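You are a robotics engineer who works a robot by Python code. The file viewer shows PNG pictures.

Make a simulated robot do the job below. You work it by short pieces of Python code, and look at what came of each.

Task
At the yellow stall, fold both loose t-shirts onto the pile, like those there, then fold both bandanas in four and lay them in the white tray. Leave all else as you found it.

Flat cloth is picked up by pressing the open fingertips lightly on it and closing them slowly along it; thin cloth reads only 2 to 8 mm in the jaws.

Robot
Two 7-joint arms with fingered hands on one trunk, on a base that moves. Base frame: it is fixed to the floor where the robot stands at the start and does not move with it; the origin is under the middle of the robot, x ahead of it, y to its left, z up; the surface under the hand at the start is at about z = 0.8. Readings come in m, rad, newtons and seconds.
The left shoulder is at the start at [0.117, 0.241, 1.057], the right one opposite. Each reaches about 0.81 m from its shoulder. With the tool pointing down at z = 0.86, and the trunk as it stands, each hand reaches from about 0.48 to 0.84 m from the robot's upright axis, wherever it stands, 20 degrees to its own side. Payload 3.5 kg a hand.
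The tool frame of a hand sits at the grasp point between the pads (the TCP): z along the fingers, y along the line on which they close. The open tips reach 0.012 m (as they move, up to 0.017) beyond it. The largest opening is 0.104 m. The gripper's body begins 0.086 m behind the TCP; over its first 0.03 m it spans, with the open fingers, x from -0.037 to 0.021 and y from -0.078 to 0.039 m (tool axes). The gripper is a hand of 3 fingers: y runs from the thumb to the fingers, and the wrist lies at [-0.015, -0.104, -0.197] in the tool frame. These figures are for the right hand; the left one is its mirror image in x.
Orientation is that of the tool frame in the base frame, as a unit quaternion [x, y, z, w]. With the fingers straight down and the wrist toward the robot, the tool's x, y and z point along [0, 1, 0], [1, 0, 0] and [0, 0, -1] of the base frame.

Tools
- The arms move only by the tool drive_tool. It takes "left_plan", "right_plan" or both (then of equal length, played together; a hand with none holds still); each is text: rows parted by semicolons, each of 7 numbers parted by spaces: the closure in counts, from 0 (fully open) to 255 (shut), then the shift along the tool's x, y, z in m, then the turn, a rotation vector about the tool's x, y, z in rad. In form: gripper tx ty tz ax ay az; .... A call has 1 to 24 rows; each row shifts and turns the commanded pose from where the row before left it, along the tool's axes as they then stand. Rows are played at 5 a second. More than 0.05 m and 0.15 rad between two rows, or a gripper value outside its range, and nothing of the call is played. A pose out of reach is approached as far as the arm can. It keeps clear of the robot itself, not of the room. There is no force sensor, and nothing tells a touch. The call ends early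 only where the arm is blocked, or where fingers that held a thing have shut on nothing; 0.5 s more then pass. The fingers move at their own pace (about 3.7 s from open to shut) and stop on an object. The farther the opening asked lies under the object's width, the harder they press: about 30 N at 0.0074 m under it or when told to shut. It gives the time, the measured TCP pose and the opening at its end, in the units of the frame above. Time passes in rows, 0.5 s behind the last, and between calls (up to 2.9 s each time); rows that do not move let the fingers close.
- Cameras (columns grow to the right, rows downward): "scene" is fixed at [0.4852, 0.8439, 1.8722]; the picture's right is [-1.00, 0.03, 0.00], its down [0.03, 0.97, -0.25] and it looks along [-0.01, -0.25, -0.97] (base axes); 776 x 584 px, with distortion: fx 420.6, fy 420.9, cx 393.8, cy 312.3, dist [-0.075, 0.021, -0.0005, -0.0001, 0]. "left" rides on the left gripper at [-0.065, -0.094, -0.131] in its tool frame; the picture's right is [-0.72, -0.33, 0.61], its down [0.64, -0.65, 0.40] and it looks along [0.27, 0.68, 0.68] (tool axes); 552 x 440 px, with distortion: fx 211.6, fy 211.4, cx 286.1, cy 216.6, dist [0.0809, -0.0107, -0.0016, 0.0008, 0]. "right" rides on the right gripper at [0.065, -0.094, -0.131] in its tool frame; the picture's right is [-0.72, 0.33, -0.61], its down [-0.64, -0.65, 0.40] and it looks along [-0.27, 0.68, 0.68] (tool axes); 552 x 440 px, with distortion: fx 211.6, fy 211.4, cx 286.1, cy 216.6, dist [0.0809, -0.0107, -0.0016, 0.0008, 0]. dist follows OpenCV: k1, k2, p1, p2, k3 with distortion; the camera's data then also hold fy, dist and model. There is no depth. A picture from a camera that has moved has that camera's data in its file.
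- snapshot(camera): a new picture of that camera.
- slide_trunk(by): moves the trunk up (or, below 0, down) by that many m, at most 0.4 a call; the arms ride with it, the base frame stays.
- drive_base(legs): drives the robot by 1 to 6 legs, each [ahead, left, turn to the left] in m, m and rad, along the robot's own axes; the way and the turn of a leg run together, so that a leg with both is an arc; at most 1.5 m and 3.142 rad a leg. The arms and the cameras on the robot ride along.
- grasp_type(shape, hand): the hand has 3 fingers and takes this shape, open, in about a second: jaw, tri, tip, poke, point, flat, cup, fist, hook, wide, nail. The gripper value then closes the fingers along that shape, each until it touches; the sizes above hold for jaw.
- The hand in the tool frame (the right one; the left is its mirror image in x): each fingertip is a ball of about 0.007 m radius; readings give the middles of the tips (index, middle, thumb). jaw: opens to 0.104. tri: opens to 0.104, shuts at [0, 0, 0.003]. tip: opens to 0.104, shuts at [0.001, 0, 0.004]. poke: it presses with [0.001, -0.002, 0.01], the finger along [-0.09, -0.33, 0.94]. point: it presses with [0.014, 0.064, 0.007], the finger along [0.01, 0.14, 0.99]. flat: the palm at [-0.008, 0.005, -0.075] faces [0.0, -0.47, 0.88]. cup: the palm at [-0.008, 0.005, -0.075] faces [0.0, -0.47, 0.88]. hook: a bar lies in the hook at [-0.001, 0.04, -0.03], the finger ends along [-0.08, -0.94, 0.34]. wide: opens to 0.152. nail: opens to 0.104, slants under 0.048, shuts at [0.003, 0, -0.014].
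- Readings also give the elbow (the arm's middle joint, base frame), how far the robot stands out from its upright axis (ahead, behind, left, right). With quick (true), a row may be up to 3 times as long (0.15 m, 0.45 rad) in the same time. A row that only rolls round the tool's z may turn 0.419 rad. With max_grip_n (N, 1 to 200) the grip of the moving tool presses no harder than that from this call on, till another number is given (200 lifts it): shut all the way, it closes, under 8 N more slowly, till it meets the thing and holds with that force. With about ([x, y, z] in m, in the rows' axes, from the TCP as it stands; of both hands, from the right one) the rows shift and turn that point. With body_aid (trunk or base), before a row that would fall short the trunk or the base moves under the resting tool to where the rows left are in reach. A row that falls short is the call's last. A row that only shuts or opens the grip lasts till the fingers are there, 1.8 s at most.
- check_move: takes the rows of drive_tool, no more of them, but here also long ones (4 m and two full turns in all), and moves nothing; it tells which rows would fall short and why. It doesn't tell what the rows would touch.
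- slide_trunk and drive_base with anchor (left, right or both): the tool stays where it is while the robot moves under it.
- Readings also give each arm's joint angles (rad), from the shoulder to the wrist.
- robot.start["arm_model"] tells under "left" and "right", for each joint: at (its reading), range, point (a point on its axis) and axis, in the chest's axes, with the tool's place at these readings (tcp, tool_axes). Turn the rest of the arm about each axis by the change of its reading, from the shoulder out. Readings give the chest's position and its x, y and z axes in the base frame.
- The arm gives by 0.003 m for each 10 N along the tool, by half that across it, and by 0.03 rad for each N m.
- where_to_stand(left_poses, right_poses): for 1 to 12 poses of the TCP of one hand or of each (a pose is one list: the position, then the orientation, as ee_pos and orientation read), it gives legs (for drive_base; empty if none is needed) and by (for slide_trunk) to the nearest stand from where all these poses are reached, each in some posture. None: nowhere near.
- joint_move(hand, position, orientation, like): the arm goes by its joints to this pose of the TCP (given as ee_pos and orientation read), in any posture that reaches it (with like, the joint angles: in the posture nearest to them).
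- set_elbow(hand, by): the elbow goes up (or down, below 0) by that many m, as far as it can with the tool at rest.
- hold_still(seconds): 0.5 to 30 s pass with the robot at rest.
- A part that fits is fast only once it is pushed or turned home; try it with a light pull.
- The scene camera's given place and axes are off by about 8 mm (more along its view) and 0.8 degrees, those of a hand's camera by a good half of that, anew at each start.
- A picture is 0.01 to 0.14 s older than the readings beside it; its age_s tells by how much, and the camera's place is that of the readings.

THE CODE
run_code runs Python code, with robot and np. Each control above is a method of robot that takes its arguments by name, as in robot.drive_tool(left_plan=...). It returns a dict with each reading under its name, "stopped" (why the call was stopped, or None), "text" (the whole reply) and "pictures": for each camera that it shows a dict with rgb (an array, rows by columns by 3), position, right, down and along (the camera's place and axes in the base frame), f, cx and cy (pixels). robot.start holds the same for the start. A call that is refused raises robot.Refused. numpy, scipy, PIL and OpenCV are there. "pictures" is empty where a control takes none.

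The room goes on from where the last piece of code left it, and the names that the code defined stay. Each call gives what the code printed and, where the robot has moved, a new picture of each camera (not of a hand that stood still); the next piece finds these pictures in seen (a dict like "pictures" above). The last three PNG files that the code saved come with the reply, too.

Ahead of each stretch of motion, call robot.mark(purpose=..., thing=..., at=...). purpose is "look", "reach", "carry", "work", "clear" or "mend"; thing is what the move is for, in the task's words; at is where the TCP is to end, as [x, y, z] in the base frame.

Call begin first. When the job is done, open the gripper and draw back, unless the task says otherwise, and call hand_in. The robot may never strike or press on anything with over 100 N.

Request:
begin()

```text
The code runs in /workdir/runs/start0.
t: 0.0
left_ee_pos: [0.3568, 0.4413, 0.9473]
left_orientation: [0.707, 0.707, 0.0, 0.0]
left_width: 0.1037
left_shape: jaw
left_fingertips: [[-0.0067, 0.058, 0.0021], [0.011, 0.0588, 0.0036], [0.0002, -0.0588, 0.0024]]
left_joint angles: [-0.063, 1.033, 1.15, 2.381, 1.436, -1.845, 0.316]
left_elbow: [0.084, 0.513, 0.928]
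right_ee_pos: [0.5284, 0.0583, 1.0231]
right_orientation: [0.708, 0.707, 0.0, 0.0]
right_width: 0.1036
right_shape: jaw
right_fingertips: [[0.0054, 0.0577, 0.0025], [-0.0106, 0.0592, 0.0044], [-0.0002, -0.0596, 0.0029]]
right_joint angles: [2.213, 0.061, -1.433, 1.581, 1.293, -1.689, 1.485]
right_elbow: [0.398, -0.231, 1.169]
trunk travel left (down, up): [-0.156, 0.598]
robot x, y, heading: [0.0001, 0.0001, -0.003]
stands out: [0.6, 0.24, 0.58, 0.3]
chest position: [0.0975, 0.0, 1.0619]
chest axes: [[0.9626, 0.0, -0.2709], [0.0, 1.0, 0.0], [0.2709, 0.0, 0.9626]]
at 0 s; pictures: scene, right, left
```

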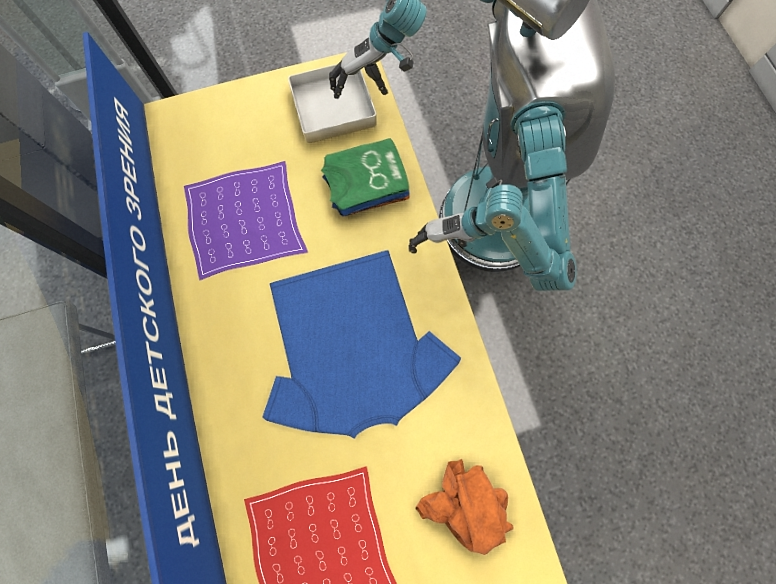

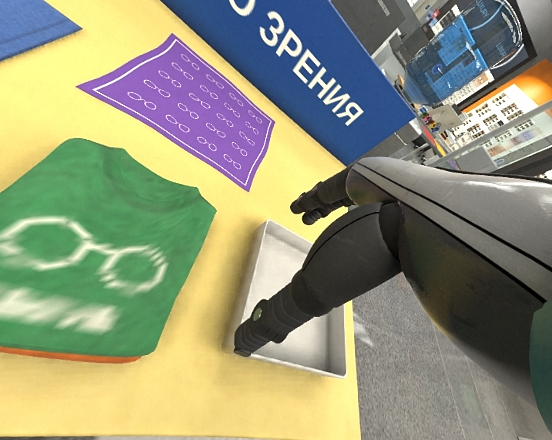

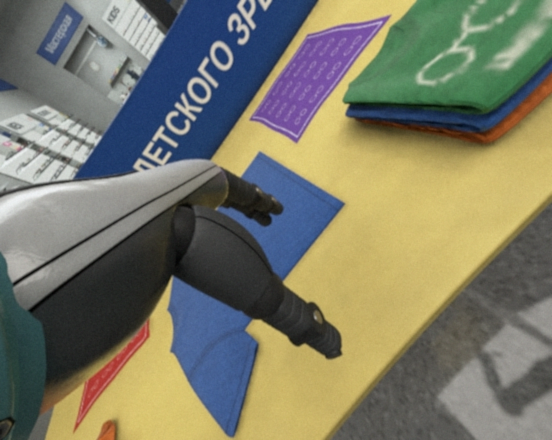

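```python
import numpy as np, cv2, json
from PIL import Image
S=robot.start
print({k:(v if k not in('pictures','text','arm_model') else '..') for k,v in S.items()})
print(S['arm_model'])
for k,p in S['pictures'].items():
    print(k,{a:b for a,b in p.items() if a!='rgb'})
im=S['pictures']['scene']['rgb']
Image.fromarray(im).resize((1552,1168),Image.LANCZOS).save('scene2.png')
print([m for m in dir(robot) if not m.startswith('_')])
```

```text
{'stopped': None, 'text': '..', 't': 0.0, 'left_ee_pos': [0.3568, 0.4413, 0.9473], 'left_orientation': [0.707, 0.707, 0.0, 0.0], 'left_width': 0.1037, 'left_shape': 'jaw', 'left_fingertips': [[-0.0067, 0.058, 0.0021], [0.011, 0.0588, 0.0036], [0.0002, -0.0588, 0.0024]], 'left_joint angles': [-0.063, 1.033, 1.15, 2.381, 1.436, -1.845, 0.316], 'left_elbow': [0.084, 0.513, 0.928], 'right_ee_pos': [0.5284, 0.0583, 1.0231], 'right_orientation': [0.708, 0.707, 0.0, 0.0], 'right_width': 0.1036, 'right_shape': 'jaw', 'right_fingertips': [[0.0054, 0.0577, 0.0025], [-0.0106, 0.0592, 0.0044], [-0.0002, -0.0596, 0.0029]], 'right_joint angles': [2.213, 0.061, -1.433, 1.581, 1.293, -1.689, 1.485], 'right_elbow': [0.398, -0.231, 1.169], 'trunk travel left (down, up)': [-0.156, 0.598], 'robot x, y, heading': [0.0001, 0.0001, -0.003], 'stands out': [0.6, 0.24, 0.58, 0.3], 'chest position': [0.0975, 0.0, 1.0619], 'chest axes': [[0.9626, 0.0, -0.2709], [0.0, 1.0, 0.0], [0.2709, 0.0, 0.9626]], 'pictures': '..', 'arm_model': '..'}
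{'left': {'at': [-0.06231, 1.03236, 1.1493, 2.3808, 1.43728, -1.84499, 0.31678], 'range': [[-1.15192, 2.96706], [-0.40143, 2.56563], [-2.56563, 2.56563], [0.03491, 2.51327], [-2.86234, 2.86234], [-2.00713, 2.00713], [-3.00197, 3.00197]], 'point': [[0.02, 0.1735, 0.0], [0.02, 0.2405, 0.0], [0.0171, 0.3182, -0.0463], [0.0235, 0.5129, -0.1326], [0.0625, 0.513, -0.0475], [0.1266, 0.4563, 0.1214], [0.1703, 0.4563, 0.0881]], 'axis': [[0.0, -1.0, 0.0], [0.9981, 0.0, -0.0622], [0.0319, -0.8585, 0.5118], [0.8889, -0.2098, -0.4073], [-0.3382, 0.2993, -0.8922], [-0.1879, -0.9505, -0.2476], [-0.796, -0.0003, 0.6053]], 'slides': [False, False, False, False, False, False, False], 'tcp': [0.2806, 0.4413, -0.0401], 'tool_axes': [[-0.0006, 1.0, -0.0003], [0.9624, 0.0007, 0.2715], [0.2715, -0.0001, -0.9624]]}, 'right': {'at': [2.21343, 0.06126, -1.43292, 1.58092, 1.29346, -1.69, 1.48475], 'range': [[-1.15192, 2.96706], [-0.40143, 2.56563], [-2.56563, 2.56563], [0.03491, 2.51327], [-2.86234, 2.86234], [-2.00713, 2.00713], [-3.00197, 3.00197]], 'point': [[0.02, -0.1735, 0.0], [0.02, -0.2405, 0.0], [0.0923, -0.2461, 0.0541], [0.26, -0.2306, 0.1846], [0.2792, -0.1439, 0.2144], [0.2713, 0.0433, 0.2409], [0.3151, 0.0433, 0.2076]], 'axis': [[0.0, -1.0, 0.0], [0.5993, 0.0, -0.8005], [0.799, -0.0613, 0.5982], [-0.6004, -0.1372, 0.7879], [-0.0418, 0.9892, 0.1404], [0.6037, -0.087, 0.7925], [0.7955, -0.0005, -0.606]], 'slides': [False, False, False, False, False, False, False], 'tcp': [0.4253, 0.0583, 0.0793], 'tool_axes': [[0.001, 1.0, 0.0005], [0.9627, -0.0011, 0.2706], [0.2706, 0.0002, -0.9627]]}}
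scene {'position': array([0.4852, 0.8439, 1.8722]), 'right': array([-0.9994,  0.0333,  0.    ]), 'down': array([ 0.0323,  0.9687, -0.2461]), 'along': array([-0.0082, -0.246 , -0.9692]), 'f': 420.6, 'cx': 393.8, 'cy': 312.3, 'fy': 420.9, 'dist': array([-0.075 ,  0.021 , -0.0005, -0.0001,  0.    ]), 'model': 'radial', 'age_s': 0.126}
right {'position': array([0.4348, 0.1234, 1.1535]), 'right': array([ 0.3243, -0.7199,  0.6136]), 'down': array([-0.654 , -0.6393, -0.4044]), 'along': array([ 0.6835, -0.2701, -0.6782]), 'f': 211.6, 'cx': 286.1, 'cy': 216.6, 'fy': 211.4, 'dist': array([ 0.0809, -0.0107, -0.0016,  0.0008,  0.    ]), 'model': 'radial', 'age_s': 0.111}
left {'position': array([0.2631, 0.3755, 1.0781]), 'right': array([-0.3257, -0.7193, -0.6136]), 'down': array([-0.6518,  0.6409, -0.4053]), 'along': array([ 0.6848,  0.268 , -0.6776]), 'f': 211.6, 'cx': 286.1, 'cy': 216.6, 'fy': 211.4, 'dist': array([ 0.0809, -0.0107, -0.0016,  0.0008,  0.    ]), 'model': 'radial', 'age_s': 0.138}
['Refused', 'start']
at 0 s; pictures: scene2.png
```

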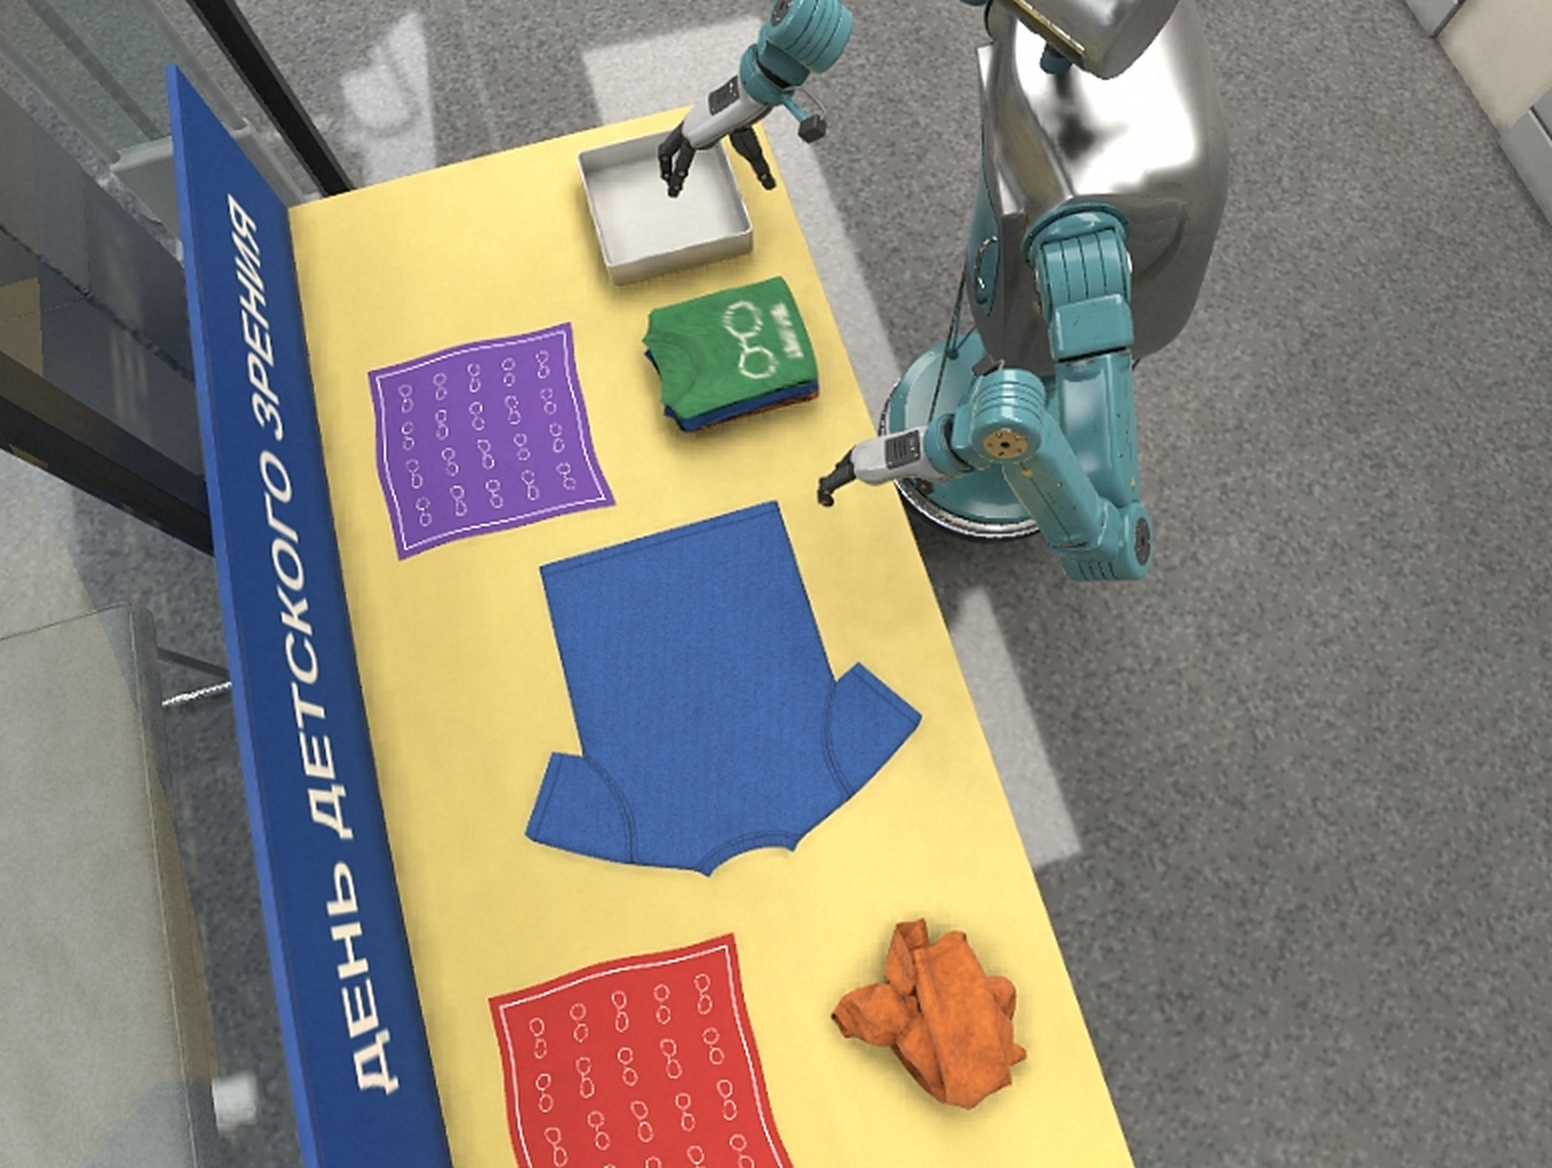

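```python
from scipy.spatial.transform import Rotation as Rot
def camK(p): return np.array([[p['f'],0,p['cx']],[0,p['fy'],p['cy']],[0,0,1.]])
def camR(p):
    R=np.array([p['right'],p['down'],p['along']],float)
    u,s,vt=np.linalg.svd(R); return u@vt
def ray(p,uv):
    uv=np.array(uv,float).reshape(-1,1,2)
    n=cv2.undistortPointsIter(uv,camK(p),np.array(p['dist'],float),None,None,(cv2.TERM_CRITERIA_COUNT|cv2.TERM_CRITERIA_EPS,50,1e-9)).reshape(-1,2)
    d=np.c_[n,np.ones(len(n))]@camR(p)
    return d/np.linalg.norm(d,axis=1,keepdims=True)
def unp(p,uv,z=0.8):
    d=ray(p,uv); o=np.array(p['position'],float)
    t=(z-o[2])/d[:,2]
    r=o+d*t[:,None]
    return r[0] if np.ndim(uv)==1 else r
def proj(p,P):
    P=np.array(P,float); one=P.ndim==1; P=P.reshape(-1,3)
    c=(P-np.array(p['position']))@camR(p).T
    z=np.maximum(c[:,2],1e-6)
    x=c[:,0]/z;y=c[:,1]/z
    k1,k2,p1,p2,k3=p['dist']; r2=x*x+y*y
    f=1+k1*r2+k2*r2*r2+k3*r2**3
    xd=x*f+2*p1*x*y+p2*(r2+2*x*x); yd=y*f+p1*(r2+2*y*y)+2*p2*x*y
    uv=np.c_[p['f']*xd+p['cx'],p['fy']*yd+p['cy']]
    uv[(c[:,2]<=0.01)|(r2>4)]=-1e4
    return uv[0] if one else uv
def tri(pairs):
    A=np.zeros((3,3));b=np.zeros(3);L=[]
    for p,uv in pairs:
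        d=ray(p,uv)[0];o=np.array(p['position']);M=np.eye(3)-np.outer(d,d);A+=M;b+=M@o;L.append((M,o))
    X=np.linalg.solve(A,b)
    return X,[float(np.linalg.norm(M@(X-o))) for M,o in L]
def crop(im,box,s=4,name='c.png'):
    I=Image.fromarray(im).crop(box); I=I.resize((I.width*s,I.height*s),Image.LANCZOS); I.save(name)
P0=S['pictures']
sc=P0['scene']
pts={'table fl corner':(145,103),'edge1':(383,60),'edge2':(440,210),'edge3':(565,582),'back1':(224,582),
'blue hemR':(388.5,251),'blue hemL':(270.5,283),'pitR':(417.5,341),'pitL':(291,378),'slR1':(429.5,331.5),'slR2':(461,359),'slL1':(276.5,376),'slL2':(263,417),'neckL':(354.5,438),'neckR':(397.5,425),
'pur1':(184.5,186),'pur2':(285,161.5),'pur3':(307.5,252.5),'pur4':(200,280),'red1':(244.5,499),'red2':(366.5,467),'orange':(470,505)}
for k,v in pts.items(): print(k,unp(sc,v).round(3))
crop(sc['rgb'],(280,50,440,230),6,'c1.png')
Image.fromarray(P0['right']['rgb']).resize((1104,880),Image.LANCZOS).save('c2.png')
Image.fromarray(P0['left']['rgb']).resize((1104,880),Image.LANCZOS).save('c3.png')
```

```text
table fl corner [ 1.237 -0.133  0.8  ]
edge1 [ 0.483 -0.26   0.8  ]
edge2 [0.336 0.279 0.8  ]
edge3 [0.097 1.236 0.8  ]
back1 [0.895 1.209 0.8  ]
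blue hemR [0.485 0.399 0.8  ]
blue hemL [0.806 0.479 0.8  ]
pitR [0.417 0.65  0.8  ]
pitL [0.743 0.735 0.8  ]
slR1 [0.385 0.626 0.8  ]
slR2 [0.308 0.701 0.8  ]
slL1 [0.781 0.729 0.8  ]
slL2 [0.812 0.831 0.8  ]
neckL [0.583 0.887 0.8  ]
neckR [0.477 0.86  0.8  ]
pur1 [1.075 0.171 0.8  ]
pur2 [0.78  0.105 0.8  ]
pur3 [0.707 0.395 0.8  ]
pur4 [1.001 0.464 0.8  ]
red1 [0.852 1.024 0.8  ]
red2 [0.555 0.957 0.8  ]
orange [0.31  1.054 0.8  ]
at 0 s; pictures: c1.png, c2.png, c3.png
```

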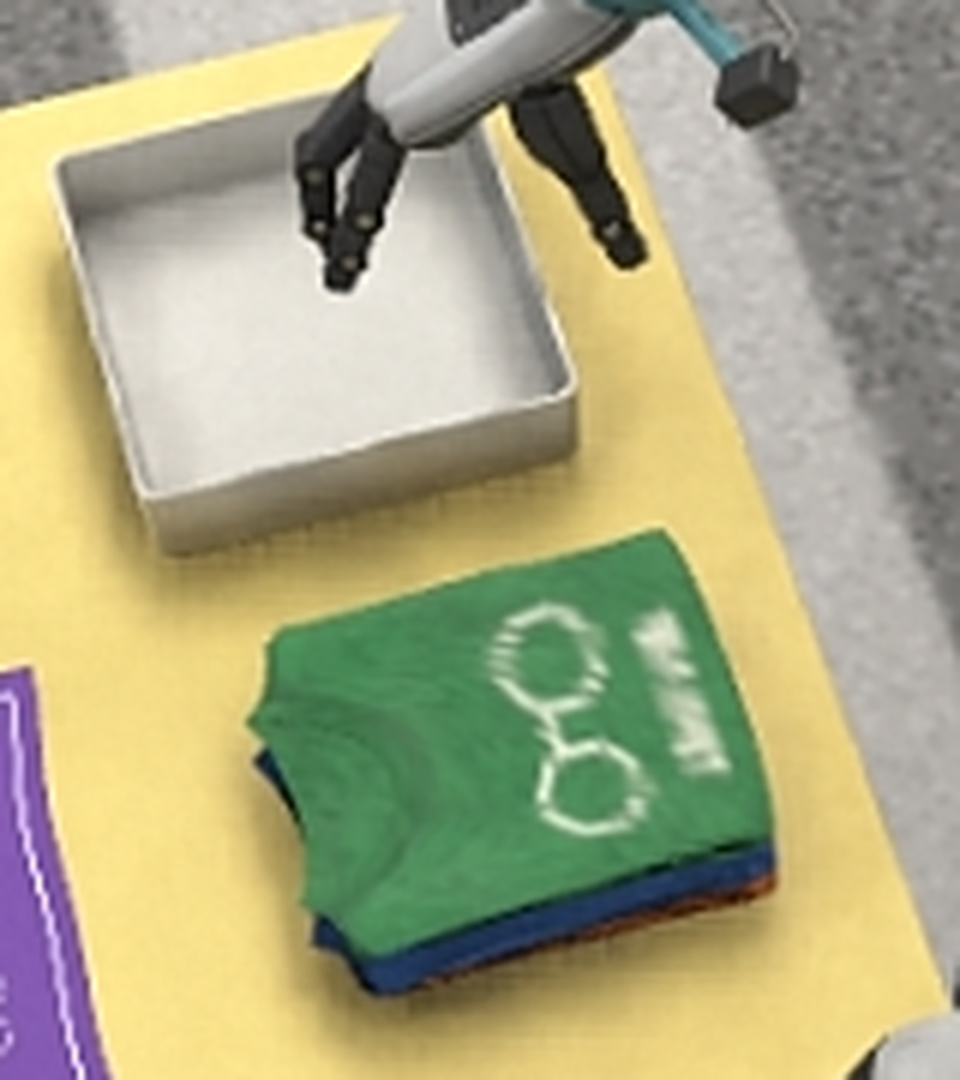

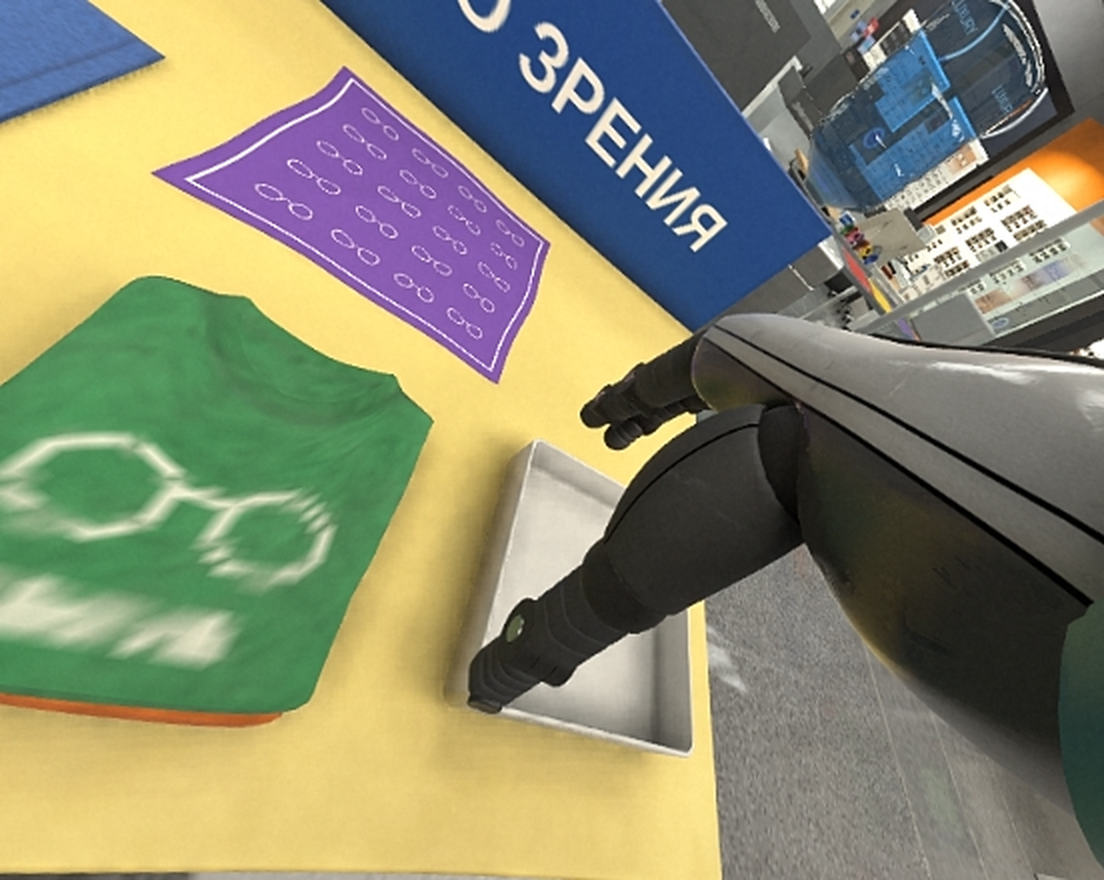

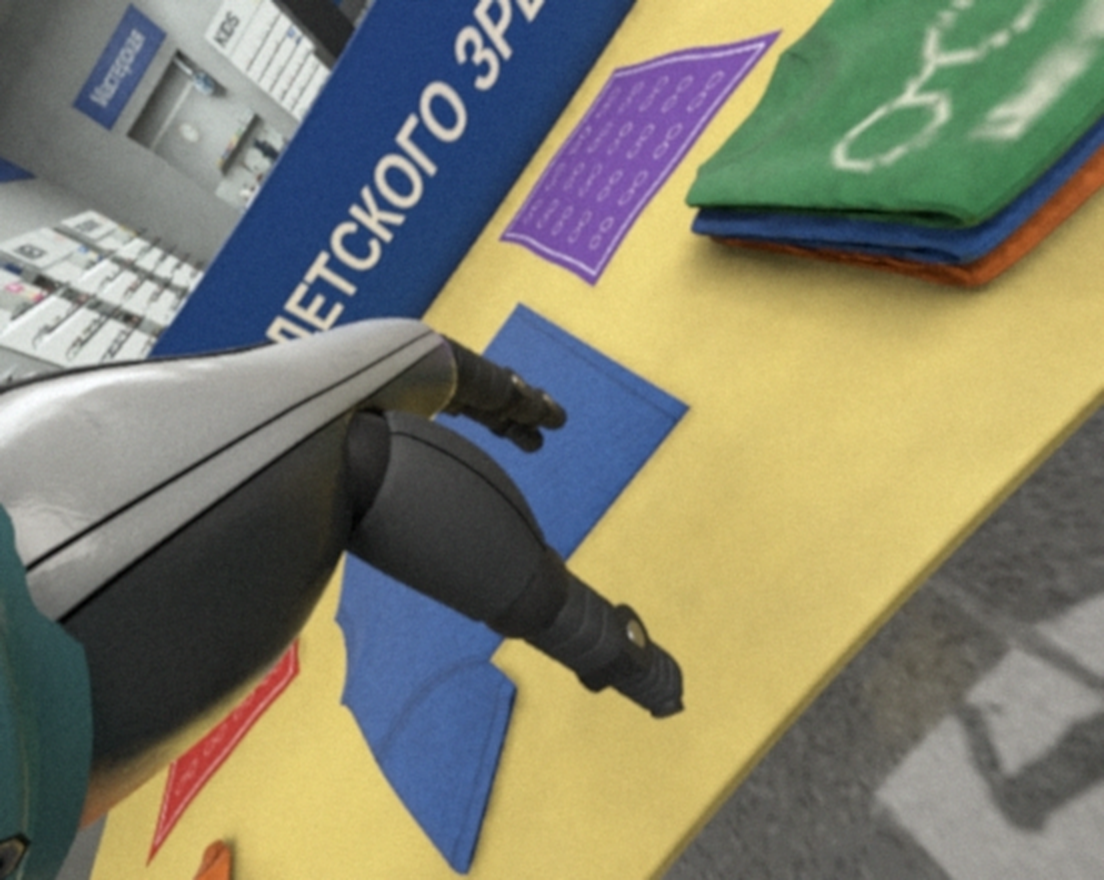

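```python
rc=P0['right'];lc=P0['left']
h=lambda u,v:(u/2-0.25,v/2-0.25)
M={'pur1':[(sc,h(369,372)),(rc,h(551,244)),(lc,h(613,72))],
'pur2':[(sc,h(570,323)),(rc,h(498,383)),(lc,h(781,31))],
'pur3':[(sc,h(615,505)),(rc,h(152,173)),(lc,h(594,285))],
'pur4':[(sc,h(400,560)),(rc,h(345,66)),(lc,h(499,239))],
'hemL':[(sc,h(541,567)),(rc,h(165,58)),(lc,h(520,303))],
'hemR':[(sc,h(777,501)),(lc,h(690,408))],
'slR1':[(sc,h(859,662)),(lc,h(516,686))],
'slR2':[(sc,h(922,718)),(lc,h(467,875))],
'neckR':[(sc,h(795,850)),(lc,h(341,704))],
'neckL':[(sc,h(709,877)),(lc,h(335,620))],
'pile fl':[(sc,(280+368/6,50+952/6)),(rc,h(140,278)),(lc,h(690,203))],
'pile fr':[(sc,(280+272/6,50+632/6)),(rc,h(433,421))],
'pile nr':[(sc,(280+668/6,50+530/6)),(rc,h(308,706))],
'pile nl':[(sc,(280+772/6,50+838/6)),(lc,h(975,222))],
'tray fl top':[(sc,(280+150/6,50+497/6)),(rc,h(536,440))],
'tray nr top':[(sc,(280+470/6,50+75/6)),(rc,h(692,754))],
}
for k,v in M.items():
    X,e=tri(v); print(k,X.round(3),np.round(e,4), [unp(p,uv,0.8)[:2].round(3).tolist() for p,uv in v])
```

```text
pur1 [1.081 0.159 0.795] [0.0071 0.003  0.0052] [[1.075, 0.171], [1.071, 0.155], [1.079, 0.157]]
pur2 [0.781 0.09  0.794] [0.0083 0.0023 0.009 ] [[0.781, 0.104], [0.772, 0.091], [0.779, 0.084]]
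pur3 [0.706 0.388 0.795] [0.0051 0.005  0.0077] [[0.708, 0.394], [0.699, 0.387], [0.702, 0.38]]
pur4 [1.006 0.455 0.796] [0.0059 0.0013 0.007 ] [[1.002, 0.463], [0.999, 0.453], [1.001, 0.448]]
hemL [0.808 0.475 0.796] [0.0032 0.0022 0.005 ] [[0.806, 0.48], [0.803, 0.473], [0.801, 0.469]]
hemR [0.487 0.388 0.786] [0.0023 0.0023] [[0.485, 0.396], [0.478, 0.386]]
slR1 [0.383 0.624 0.795] [0.0022 0.0022] [[0.386, 0.624], [0.379, 0.621]]
slR2 [0.304 0.7   0.793] [0.0034 0.0034] [[0.309, 0.7], [0.3, 0.694]]
neckR [0.477 0.859 0.796] [0.0007 0.0007] [[0.477, 0.859], [0.473, 0.853]]
neckL [0.584 0.888 0.794] [0.0003 0.0003] [[0.584, 0.888], [0.577, 0.877]]
pile fl [0.601 0.289 0.852] [0.0081 0.0075 0.0087] [[0.614, 0.266], [0.622, 0.323], [0.68, 0.258]]
pile fr [0.654 0.117 0.837] [0.0017 0.0017] [[0.662, 0.089], [0.678, 0.117]]
pile nr [0.461 0.065 0.835] [0.0049 0.0049] [[0.466, 0.038], [0.459, 0.059]]
pile nl [0.423 0.228 0.839] [0.0059 0.0059] [[0.422, 0.212], [0.452, 0.196]]
tray fl top [0.719 0.028 0.828] [0.0011 0.0011] [[0.724, 0.008], [0.744, 0.019]]
tray nr top [ 0.558 -0.248  0.819] [0.0102 0.0102] [[0.562, -0.253], [0.564, -0.284]]
at 0 s; pictures: none, as the robot has not moved
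```

```python
from scipy.optimize import least_squares
def adj(p,d):
    q=dict(p); R=Rot.from_rotvec(d[3:]).as_matrix()
    q['position']=np.array(p['position'])+d[:3]
    C=camR(p)@R.T; q['right'],q['down'],q['along']=C
    return q
flat=[k for k in M if not k.startswith(('pile','tray'))]
def res(x):
    cams={id(sc):adj(sc,x[0:6]),id(rc):adj(rc,x[6:12]),id(lc):adj(lc,x[12:18])}
    z=x[18]; r=[]
    for i,k in enumerate(flat):
        X=np.r_[x[19+2*i:21+2*i],z]
        for p,uv in M[k]: r+=list((proj(cams[id(p)],X)-uv)/0.6)
    r+=list(x[0:3]/0.006)+list(x[3:6]/0.009)+list(x[6:9]/0.003)+list(x[9:12]/0.005)+list(x[12:15]/0.003)+list(x[15:18]/0.005)
    return np.array(r)
x0=np.r_[np.zeros(18),0.795,np.concatenate([unp(sc,M[k][0][1],0.795)[:2] for k in flat])]
sol=least_squares(res,x0); x=sol.x
print(x[:19].round(4),np.sqrt(np.mean(sol.fun**2)), np.sqrt(np.linalg.inv(sol.jac.T@sol.jac)[18,18]))
DSC=x[:6].copy(); ZT=0.796
def SC(p): return adj(p,DSC)
s=SC(sc)
e=unp(s,[(383,60),(440,210),(565,582),(540,510),(500,391)],ZT); print(e)
b=unp(s,[(145,103),(224,582)],ZT); print(b)
print(np.degrees(np.arctan2(-(e[2,0]-e[0,0]),e[2,1]-e[0,1])),np.degrees(np.arctan2(-(b[1,0]-b[0,0]),b[1,1]-b[0,1])))
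```

```text
[-2.600e-03 -2.600e-03  9.000e-04 -6.400e-03  3.600e-03 -9.400e-03
  9.000e-04 -6.000e-04 -5.000e-04  1.000e-04 -1.100e-03  4.600e-03
 -3.000e-04  1.200e-03  3.000e-04  5.200e-03 -1.900e-03 -2.500e-03
  8.059e-01] 0.5678248291438366 0.0036271313355367048
[[ 0.46584296 -0.28177587  0.796     ]
 [ 0.32294654  0.26619317  0.796     ]
 [ 0.09299651  1.23163514  0.796     ]
 [ 0.13546414  1.06792591  0.796     ]
 [ 0.20587805  0.77859597  0.796     ]]
[[ 1.22706284 -0.15779113  0.796     ]
 [ 0.89228769  1.19632689  0.796     ]]
13.839877167785716 13.886635245985163
at 0 s; pictures: none, as the robot has not moved
```

```python
ZT=0.804
TH=np.radians(13.86)
U=np.array([np.cos(TH),np.sin(TH),0]);V=np.array([-np.sin(TH),np.cos(TH),0]);Z=np.array([0,0,1.])
TM=np.array([U,V,Z]).T
def W(u,v,z=None): return u*U+v*V+(ZT if z is None else z)*Z
def T(P): return np.array(P,float)@TM
def top(p,ur=(0.3,1.2),vr=(-0.45,1.35),z=None,res=0.0015,name='top.png',grid=0.1,marks=()):
    # picture: up = +u (away from robot), left = +v
    z=ZT if z is None else z
    us=np.arange(ur[1],ur[0],-res);vs=np.arange(vr[1],vr[0],-res)
    vv,uu=np.meshgrid(vs,us)
    Pw=uu[...,None]*U+vv[...,None]*V+z*Z
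    uv=proj(p,Pw.reshape(-1,3)).reshape(len(us),len(vs),2).astype(np.float32)
    im=cv2.remap(p['rgb'],uv[...,0],uv[...,1],cv2.INTER_CUBIC)
    if name is None: return im
    o=im.copy()
    if grid:
        g=o.copy()
        for u in np.arange(np.ceil(ur[0]/grid)*grid,ur[1],grid):
            y=int(round((ur[1]-u)/res));cv2.line(g,(0,y),(o.shape[1],y),(0,0,0),1)
        for v in np.arange(np.ceil(vr[0]/grid)*grid,vr[1],grid):
            x=int(round((vr[1]-v)/res));cv2.line(g,(x,0),(x,o.shape[0]),(0,0,0),1)
        o=cv2.addWeighted(o,0.75,g,0.25,0)
        for u in np.arange(np.ceil(ur[0]/grid)*grid,ur[1],grid):
            y=int(round((ur[1]-u)/res));cv2.putText(o,'%.2f'%u,(2,y-2),0,0.42,(0,0,0),1,cv2.LINE_AA)
        for v in np.arange(np.ceil(vr[0]/grid)*grid,vr[1],grid):
            x=int(round((vr[1]-v)/res));cv2.putText(o,'%.2f'%v,(x+2,12),0,0.42,(0,0,0),1,cv2.LINE_AA)
    for m in marks:
        cv2.drawMarker(o,(int(round((vr[1]-m[1])/res)),int(round((ur[1]-m[0])/res))),(255,0,255),cv2.MARKER_CROSS,10,1)
    Image.fromarray(o).save(name); return im
top(s);
for k,v in pts.items(): print(k,T(unp(s,v,ZT)).round(3)[:2])
def quat(R): return Rot.from_matrix(R).as_quat()
RD=np.array([V,U,-Z]).T  # fingers down, y along +u
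def pose(P,R): return list(map(float,np.r_[P,quat(R)]))
for u in (0.48,0.6,0.9,1.0,1.08):
    r=robot.where_to_stand(left_poses=[pose(W(u,0.6),RD)],right_poses=[pose(W(u,0.27),RD)]); print(u,r.get('text') if r else r)
```

```text
table fl corner [ 1.15  -0.439]
edge1 [ 0.387 -0.377]
edge2 [0.379 0.185]
edge3 [0.387 1.17 ]
back1 [1.149 0.946]
blue hemR [0.554 0.264]
blue hemL [0.884 0.264]
pitR [0.551 0.525]
pitL [0.887 0.527]
slR1 [0.514 0.51 ]
slR2 [0.458 0.601]
slL1 [0.922 0.512]
slL2 [0.977 0.602]
neckL [0.77  0.713]
neckR [0.66  0.713]
pur1 [ 1.068 -0.102]
pur2 [ 0.767 -0.094]
pur3 [0.768 0.206]
pur4 [1.069 0.2  ]
red1 [1.063 0.779]
red2 [0.76  0.787]
orange [0.547 0.941]
0.48 legs: [[0.0, 0.225, 0.0]]
by: 0.0
0.6 legs: [[0.075, 0.225, 0.0]]
by: 0.0
0.9 legs: [[0.225, 0.375, 0.0], [0.0, 0.0, 0.262]]
by: 0.1
1.0 legs: None
by: None
1.08 legs: None
by: None
at 0 s; pictures: scene, top.png
```

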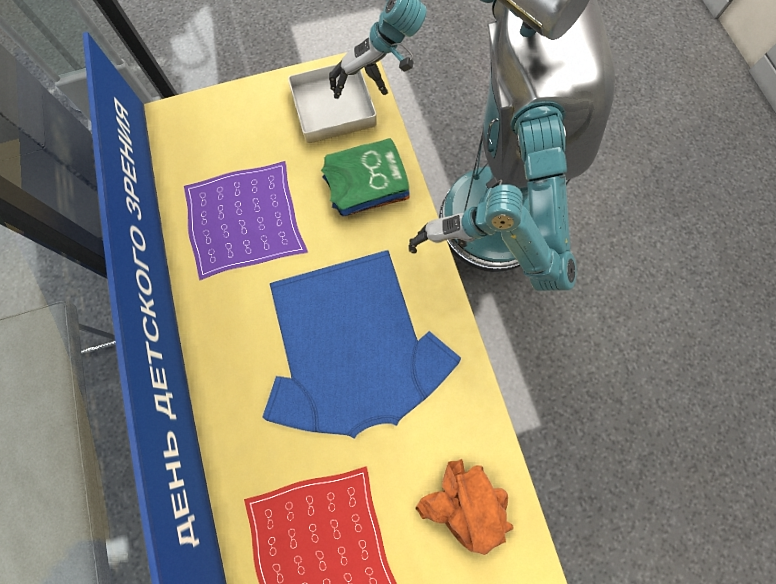

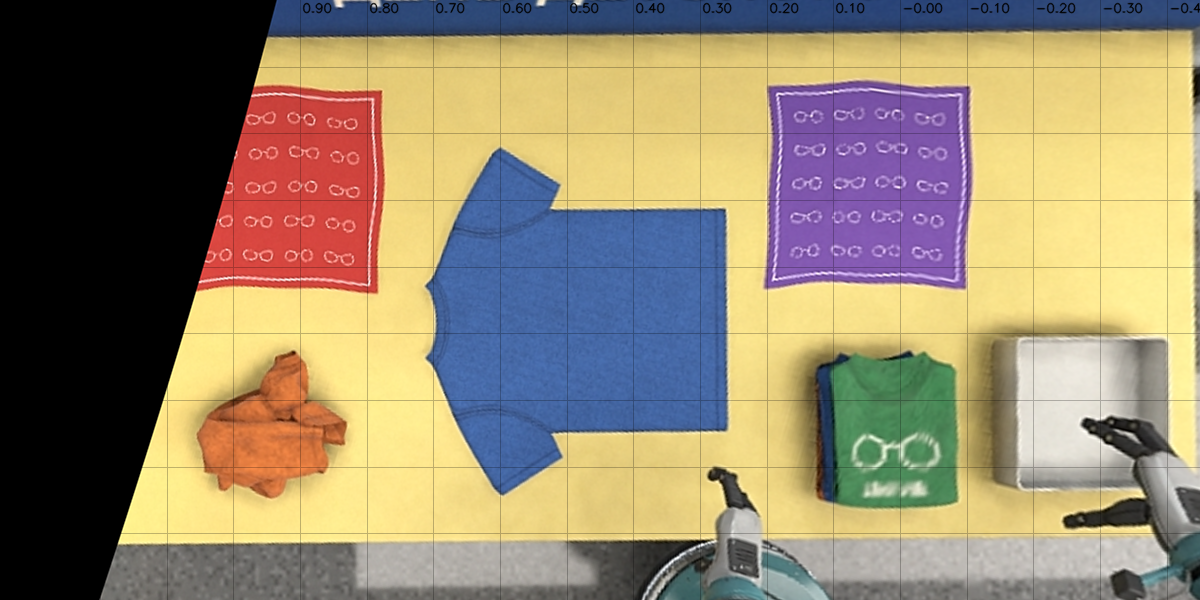

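```python
im=sc['rgb'].copy()
im=cv2.resize(im,None,fx=4,fy=4,interpolation=cv2.INTER_CUBIC)
def pl(Ps,c):
    uv=(proj(s,Ps)+0.375)*4
    cv2.polylines(im,[uv.astype(np.int32)],False,c,1,cv2.LINE_AA)
a=np.linspace(0,2*np.pi,80)
pl(np.c_[0.24*np.cos(a),0.24*np.sin(a),0*a+0.1],(255,0,0))
for x_ in (0,0.1,0.2):
    pl(np.c_[np.full(30,x_),np.zeros(30),np.linspace(0,1.3,30)],(255,255,0))
    for z_ in (0.2,0.4,0.6,0.8,1.0,1.2):
        uv=(proj(s,[x_,0,z_])+0.375)*4; cv2.circle(im,tuple(uv.astype(int)),3,(255,0,255),-1); cv2.putText(im,'%.1f'%z_,tuple(uv.astype(int)),0,0.5,(255,0,255),1)
Image.fromarray(im[0:1250,1600:2600]).save('c1.png')
AM=S['arm_model']
def fk(hand,q,full=False):
    m=AM[hand]; R=np.eye(3);t=np.zeros(3); axs=[];ps=[]
    for i in range(7):
        ax=np.array(m['axis'][i]);ax=ax/np.linalg.norm(ax);p=np.array(m['point'][i])
        axs.append(R@ax);ps.append(R@p+t)
        Ri=Rot.from_rotvec(ax*(q[i]-m['at'][i])).as_matrix()
        t=R@(p-Ri@p)+t;R=R@Ri
    P=R@np.array(m['tcp'])+t; Rt=R@np.array(m['tool_axes']).T
    return (P,Rt,np.array(axs),np.array(ps)) if full else (P,Rt)
CP=np.array(S['chest position']);CR=np.array(S['chest axes']).T
for hd in('left','right'):
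    P,R=fk(hd,S[hd+'_joint angles']);print(CP+CR@P,(CR@R).round(2))
r=robot.check_move(left_plan="0 0 0.3 0.14 0 0 0; 0 0 0.1 0 0 0 0; 0 0 0.05 0 0 0 0;0 0 0.05 0 0 0 0;0 0 0.05 0 0 0 0")
print(r['text']);print(r.keys())
```

```text
[0.35677635 0.44164606 0.94743115] [[-0.  1.  0.]
 [ 1.  0.  0.]
 [ 0.  0. -1.]]
[0.52837984 0.05860934 1.02285507] [[ 0.  1. -0.]
 [ 1. -0.  0.]
 [ 0. -0. -1.]]
left hand would fall short: row 2, 3, 4, 5 (row 2: joint 1, 2 at its end (1 is at the shoulder); short by 0.009 m and 0.0 rad; no clear posture reaches the last pose from here; it does with the base 0.2 m ahead and 0.0 to the left; with body_aid the robot looks for a place from which the rows are in reach)
left fingertips at the last pose, as now bent (base frame): [[0.965, 0.436, 0.805], [0.966, 0.453, 0.804], [0.848, 0.442, 0.806]]
dict_keys(['stopped', 'text', 'left hand would fall short', 'left fingertips at the last pose, as now bent (base frame)', 'pictures'])
at 0 s; pictures: scene, c1.png
```

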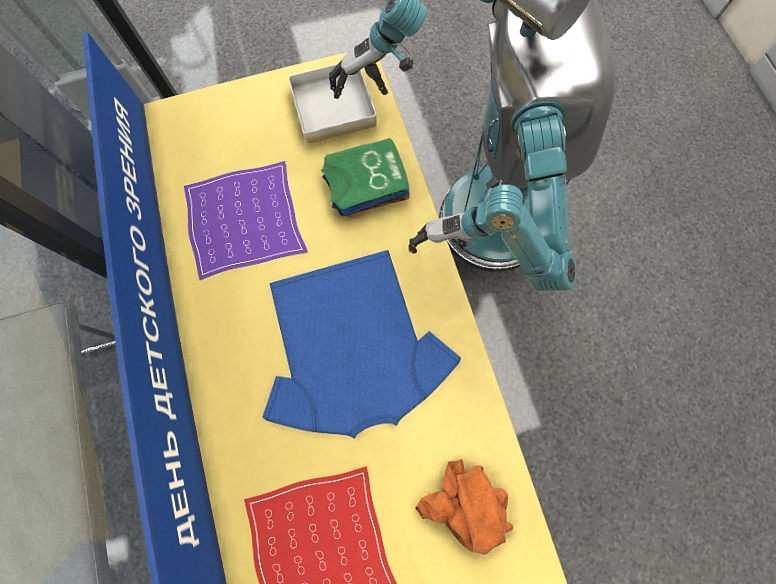

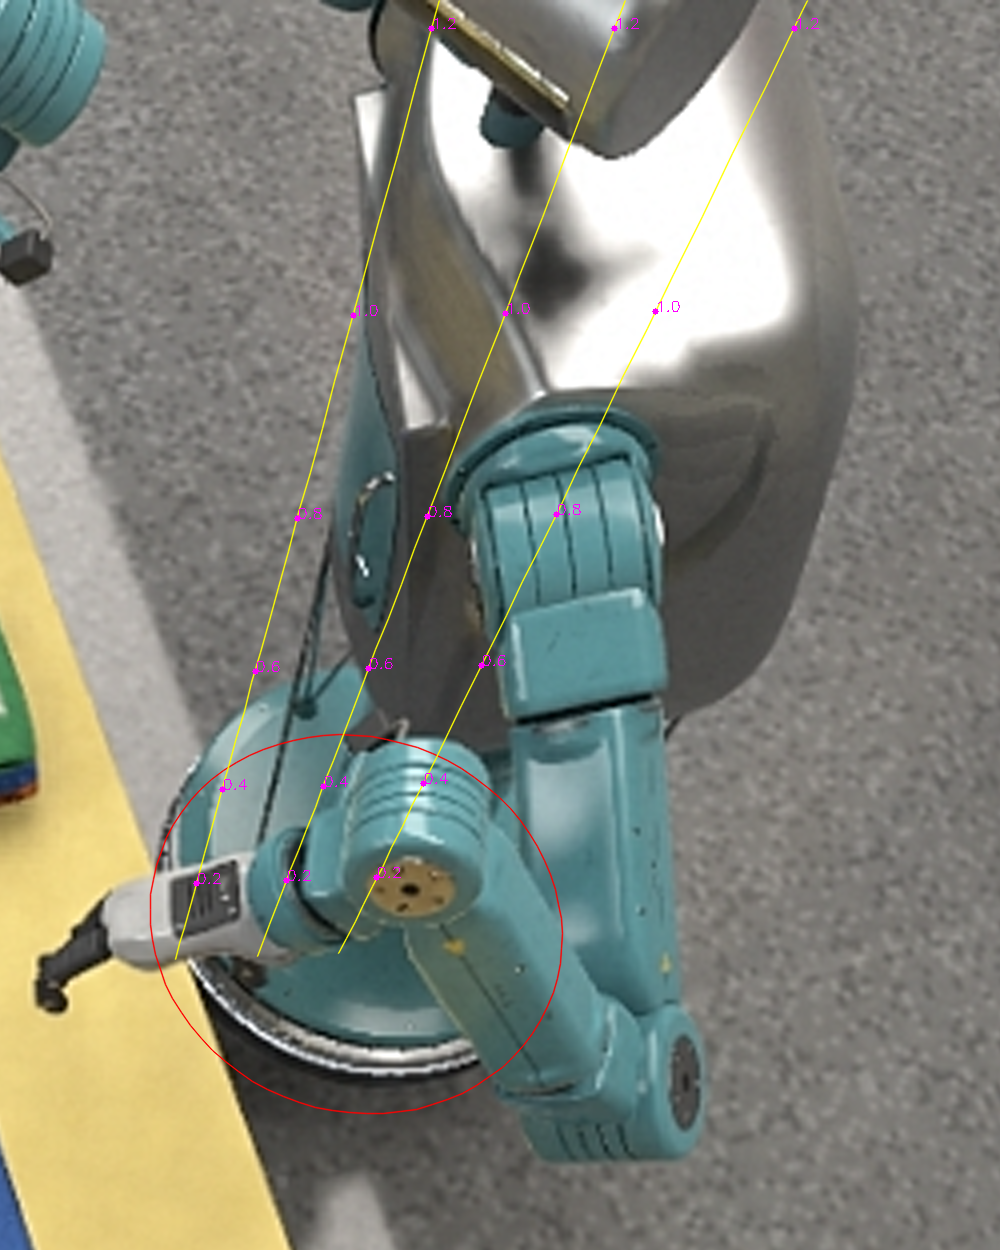

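```python
for xx in (0.76,0.80,0.82,0.84,0.86,0.9):
    r=robot.check_move(left_plan="0 0 0.1 0 0 0 0; 0 -0.2 %f 0.135 0 0 0"%(xx-0.4568))
    print(xx,r['text'].split('\n')[0])
for xx in (0.3,0.34,0.38,0.42,0.46):
    r=robot.check_move(left_plan="0 0 0.1 0 0 0 0; 0 -0.25 0 0.135 0 0 0; 0 0 %f 0 0 0 0"%(xx-0.4568))
    print(xx,r['text'].split('\n')[0])
```

```text
0.76 left hand would fall short: row 2 (row 2: joint 1, 2 at its end (1 is at the shoulder); short by 0.031 m and 0.0 rad; another posture of the arm reaches the last pose; with body_aid the robot looks for a place from which the rows are in reach)
0.8 left hand would fall short: row 2 (row 2: joint 1, 2 at its end (1 is at the shoulder); short by 0.067 m and 0.0 rad; another posture of the arm reaches the last pose; with body_aid the robot looks for a place from which the rows are in reach)
0.82 left hand would fall short: row 2 (row 2: joint 1, 2 at its end (1 is at the shoulder); short by 0.086 m and 0.0 rad; the last pose is in reach with the trunk moved by -0.15 m; with body_aid the robot looks for a place from which the rows are in reach)
0.84 left hand would fall short: row 2 (row 2: joint 1, 2 at its end (1 is at the shoulder); short by 0.104 m and 0.0 rad; the last pose is in reach with the trunk moved by -0.1 m; with body_aid the robot looks for a place from which the rows are in reach)
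0.86 left hand would fall short: row 2 (row 2: joint 1, 2 at its end (1 is at the shoulder); short by 0.123 m and 0.0 rad; the last pose is in reach with the trunk moved by -0.15 m; with body_aid the robot looks for a place from which the rows are in reach)
0.9 left hand would fall short: row 2 (row 2: joint 1, 2 at its end (1 is at the shoulder); short by 0.161 m and 0.0 rad; no clear posture reaches the last pose from here; it does with the base 0.1 m ahead and 0.0 to the left and the trunk moved by -0.15; with body_aid the robot looks for a place from which the rows are in reach)
0.3 left hand would fall short: row 3 (row 3: joint 4 at its end (1 is at the shoulder); short by 0.149 m and 0.0 rad; the last pose is in reach with the trunk moved by 0.15 m; with body_aid the robot looks for a place from which the rows are in reach)
0.34 left hand would fall short: row 3 (row 3: joint 4 at its end (1 is at the shoulder); short by 0.109 m and 0.0 rad; the last pose is in reach with the trunk moved by 0.15 m; with body_aid the robot looks for a place from which the rows are in reach)
0.38 left hand would fall short: row 3 (row 3: joint 4 at its end (1 is at the shoulder); short by 0.069 m and 0.0 rad; the last pose is in reach with the trunk moved by 0.1 m; with body_aid the robot looks for a place from which the rows are in reach)
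0.42 left hand would fall short: row 3 (row 3: joint 4 at its end (1 is at the shoulder); short by 0.03 m and 0.0 rad; the last pose is in reach with the trunk moved by 0.05 m; with body_aid the robot looks for a place from which the rows are in reach)
0.46 every row is in reach
at 0 s; pictures: scene
```

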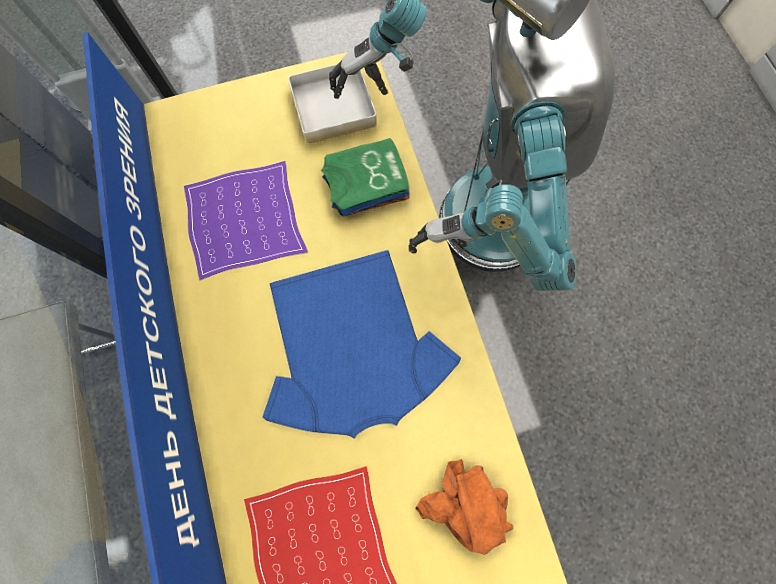

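```python
def rodr(ax,a):
    x,y,z=ax;c=np.cos(a);s_=np.sin(a);C=1-c
    return np.array([[c+x*x*C,x*y*C-z*s_,x*z*C+y*s_],[y*x*C+z*s_,c+y*y*C,y*z*C-x*s_],[z*x*C-y*s_,z*y*C+x*s_,c+z*z*C]])
_AM={hd:dict(ax=[np.array(a)/np.linalg.norm(a) for a in AM[hd]['axis']],p=[np.array(a) for a in AM[hd]['point']],at=np.array(AM[hd]['at']),tcp=np.array(AM[hd]['tcp']),Rt=np.array(AM[hd]['tool_axes']).T,rng=np.array(AM[hd]['range'])) for hd in('left','right')}
def fk(hand,q,full=False):
    m=_AM[hand]; R=np.eye(3);t=np.zeros(3); axs=[];ps=[]
    for i in range(7):
        ax=m['ax'][i];p=m['p'][i]
        axs.append(R@ax);ps.append(R@p+t)
        Ri=rodr(ax,q[i]-m['at'][i])
        t=R@(p-Ri@p)+t;R=R@Ri
    P=R@m['tcp']+t; Rt=R@m['Rt']
    return (P,Rt,np.array(axs),np.array(ps)) if full else (P,Rt)
def rv(R): return cv2.Rodrigues(R)[0].ravel()
def ik(hand,Pc,Rc,q0,it=60,qpref=None,w=0.0):
    q=np.array(q0,float);rng=_AM[hand]['rng']
    for k in range(it):
        P,R,ax,ps=fk(hand,q,True)
        e=np.r_[Pc-P,0.25*rv(Rc@R.T)]
        if np.linalg.norm(e)<3e-4 and (w==0 or k>15): break
        J=np.vstack([np.cross(ax,P-ps).T,0.25*ax.T])
        Ji=J.T@np.linalg.inv(J@J.T+1e-4*np.eye(6))
        dq=Ji@e
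        if w: dq+=(np.eye(7)-Ji@J)@(w*(qpref-q))
        n=np.abs(dq).max()
        if n>0.3:dq*=0.3/n
        q=np.clip(q+dq,rng[:,0]+0.02,rng[:,1]-0.02)
    return q,np.linalg.norm(e)
def RY(yaw=0,pitch=0,roll=0):
    # hand down; yaw (deg) of tool y from +x, pitch>0: fingers point toward tool +y, roll about tool y
    R0=np.array([[0,1,0],[1,0,0],[0,0,-1.]]).T
    return rodr(Z,np.radians(yaw))@R0@rodr([1,0,0],-np.radians(pitch))@rodr([0,1,0],np.radians(roll))
print(RY(0,20).round(2))
rs=np.random.RandomState(0)
def sols(hand,P,R,cp=CP,cr=CR,n=25):
    out=[];rng=_AM[hand]['rng']
    for i in range(n):
        q,e=ik(hand,cr.T@(P-cp),cr.T@R,rs.uniform(rng[:,0],rng[:,1]))
        if e<1e-3:
            el=cp+cr@fk(hand,q,True)[3][3]; out.append((q,el))
    return sorted(out,key=lambda a:a[1][2])
for P in ([0.5,0.15,0.81],[0.65,0.15,0.81],[0.78,0.15,0.81]):
    print(P)
    for q,el in sols('left',np.array(P),RY(0),n=30): print('  ',q.round(2),el.round(2))
```

```text
[[ 0.    0.94  0.34]
 [ 1.    0.    0.  ]
 [ 0.    0.34 -0.94]]
[0.5, 0.15, 0.81]
   [ 0.54 -0.38 -0.1   2.29  2.73  1.89  2.95] [0.22 0.13 0.79]
   [ 0.54 -0.38 -0.1   2.29  2.73  1.89  2.95] [0.22 0.13 0.79]
   [ 0.54 -0.38 -0.1   2.29 -0.41 -1.89 -0.19] [0.22 0.13 0.79]
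   [ 0.54 -0.38 -0.1   2.29 -0.41 -1.89 -0.19] [0.22 0.13 0.79]
   [ 0.54 -0.38 -0.1   2.29 -0.41 -1.89 -0.19] [0.22 0.13 0.79]
   [ 0.77  0.35 -0.53  2.29  0.23 -1.97  0.68] [0.28 0.33 0.81]
   [ 0.82  0.41 -0.59  2.29 -2.84  1.95 -2.37] [0.28 0.35 0.83]
   [ 0.82  0.42 -0.6   2.29 -2.84  1.94 -2.36] [0.28 0.35 0.83]
   [ 0.98  0.59 -0.8   2.29  0.47 -1.85  1.01] [0.3  0.39 0.87]
   [ 1.1   0.67 -0.94  2.29  0.55 -1.79  1.13] [0.31 0.41 0.9 ]
   [ 1.19  0.72 -1.04  2.29  0.59 -1.74  1.21] [0.32 0.42 0.92]
   [ 1.27  0.75 -1.13  2.29 -2.51  1.7  -1.87] [0.32 0.43 0.94]
   [ 1.45  0.79 -1.32  2.29  0.69 -1.61  1.38] [0.33 0.44 0.97]
   [ 1.98  0.77 -1.91  2.29 -2.33  1.34 -1.47] [0.35 0.43 1.08]
   [-1.13  2.38  1.2   2.29  0.82 -1.32  1.69] [0.35 0.43 1.08]
   [-0.79  2.55  0.81  2.29  0.85 -1.07  1.93] [0.36 0.39 1.17]
   [-0.79  2.55  0.81  2.29  0.85 -1.07  1.93] [0.36 0.39 1.17]
[0.65, 0.15, 0.81]
   [ 0.94 -0.2  -0.04  1.64 -0.2  -1.66  0.03] [0.32 0.18 0.84]
   [ 0.98  0.04 -0.29  1.64  0.05 -1.68  0.29] [0.33 0.24 0.84]
   [ 0.94 -0.31  0.07  1.64 -0.31 -1.63 -0.08] [0.32 0.15 0.85]
   [ 0.94 -0.38  0.14  1.64 -0.38 -1.61 -0.16] [0.31 0.13 0.85]
   [ 1.06  0.24 -0.52  1.64  0.28 -1.64  0.52] [0.34 0.3  0.87]
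   [ 1.07  0.26 -0.54  1.64 -2.84  1.64 -2.6 ] [0.35 0.3  0.87]
   [ 1.18  0.39 -0.75  1.64 -2.68  1.57 -2.43] [0.36 0.34 0.9 ]
   [ 1.23  0.43 -0.83  1.64  0.52 -1.54  0.77] [0.36 0.35 0.91]
   [ 1.25  0.45 -0.87  1.64  0.54 -1.52  0.8 ] [0.36 0.35 0.91]
   [ 1.97  0.57 -1.91  1.64  1.02 -1.03  1.3 ] [0.38 0.38 1.08]
[0.78, 0.15, 0.81]
   [ 1.43 -0.08 -0.17  0.68  0.02 -1.2   0.19] [0.4  0.21 0.96]
   [ 1.44 -0.23  0.26  0.68 -0.35 -1.17  0.02] [0.4  0.18 0.96]
   [ 1.52  0.09 -0.76  0.68  0.51 -1.14  0.41] [0.41 0.25 0.98]
   [ 1.51 -0.35  0.7   0.68 -0.71 -1.1  -0.13] [0.4  0.15 0.98]
   [ 1.53  0.1  -0.8   0.68  0.55 -1.14  0.42] [0.41 0.25 0.98]
   [ 1.51 -0.36  0.72  0.68 -0.72 -1.09 -0.13] [0.4  0.15 0.98]
   [ 1.63  0.17 -1.17  0.68  0.85 -1.05  0.53] [0.41 0.26 1.  ]
   [ 1.89  0.17 -1.98  0.68  1.53 -0.8   0.66] [0.42 0.26 1.06]
   [ 1.89  0.16 -2.    0.68  1.54 -0.8   0.66] [0.42 0.26 1.06]
   [ 1.9   0.16 -2.04  0.68 -1.56  0.78 -2.48] [0.42 0.26 1.06]
   [ 1.96  0.12 -2.24  0.68 -1.36  0.71 -2.49] [0.42 0.26 1.07]
   [ 1.99 -0.37  2.36  0.68  1.03  0.61  2.91] [0.41 0.15 1.08]
   [ 2.03  0.05 -2.55  0.68 -1.01  0.61 -2.56] [0.42 0.24 1.09]
at 0 s; pictures: none, as the robot has not moved
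```

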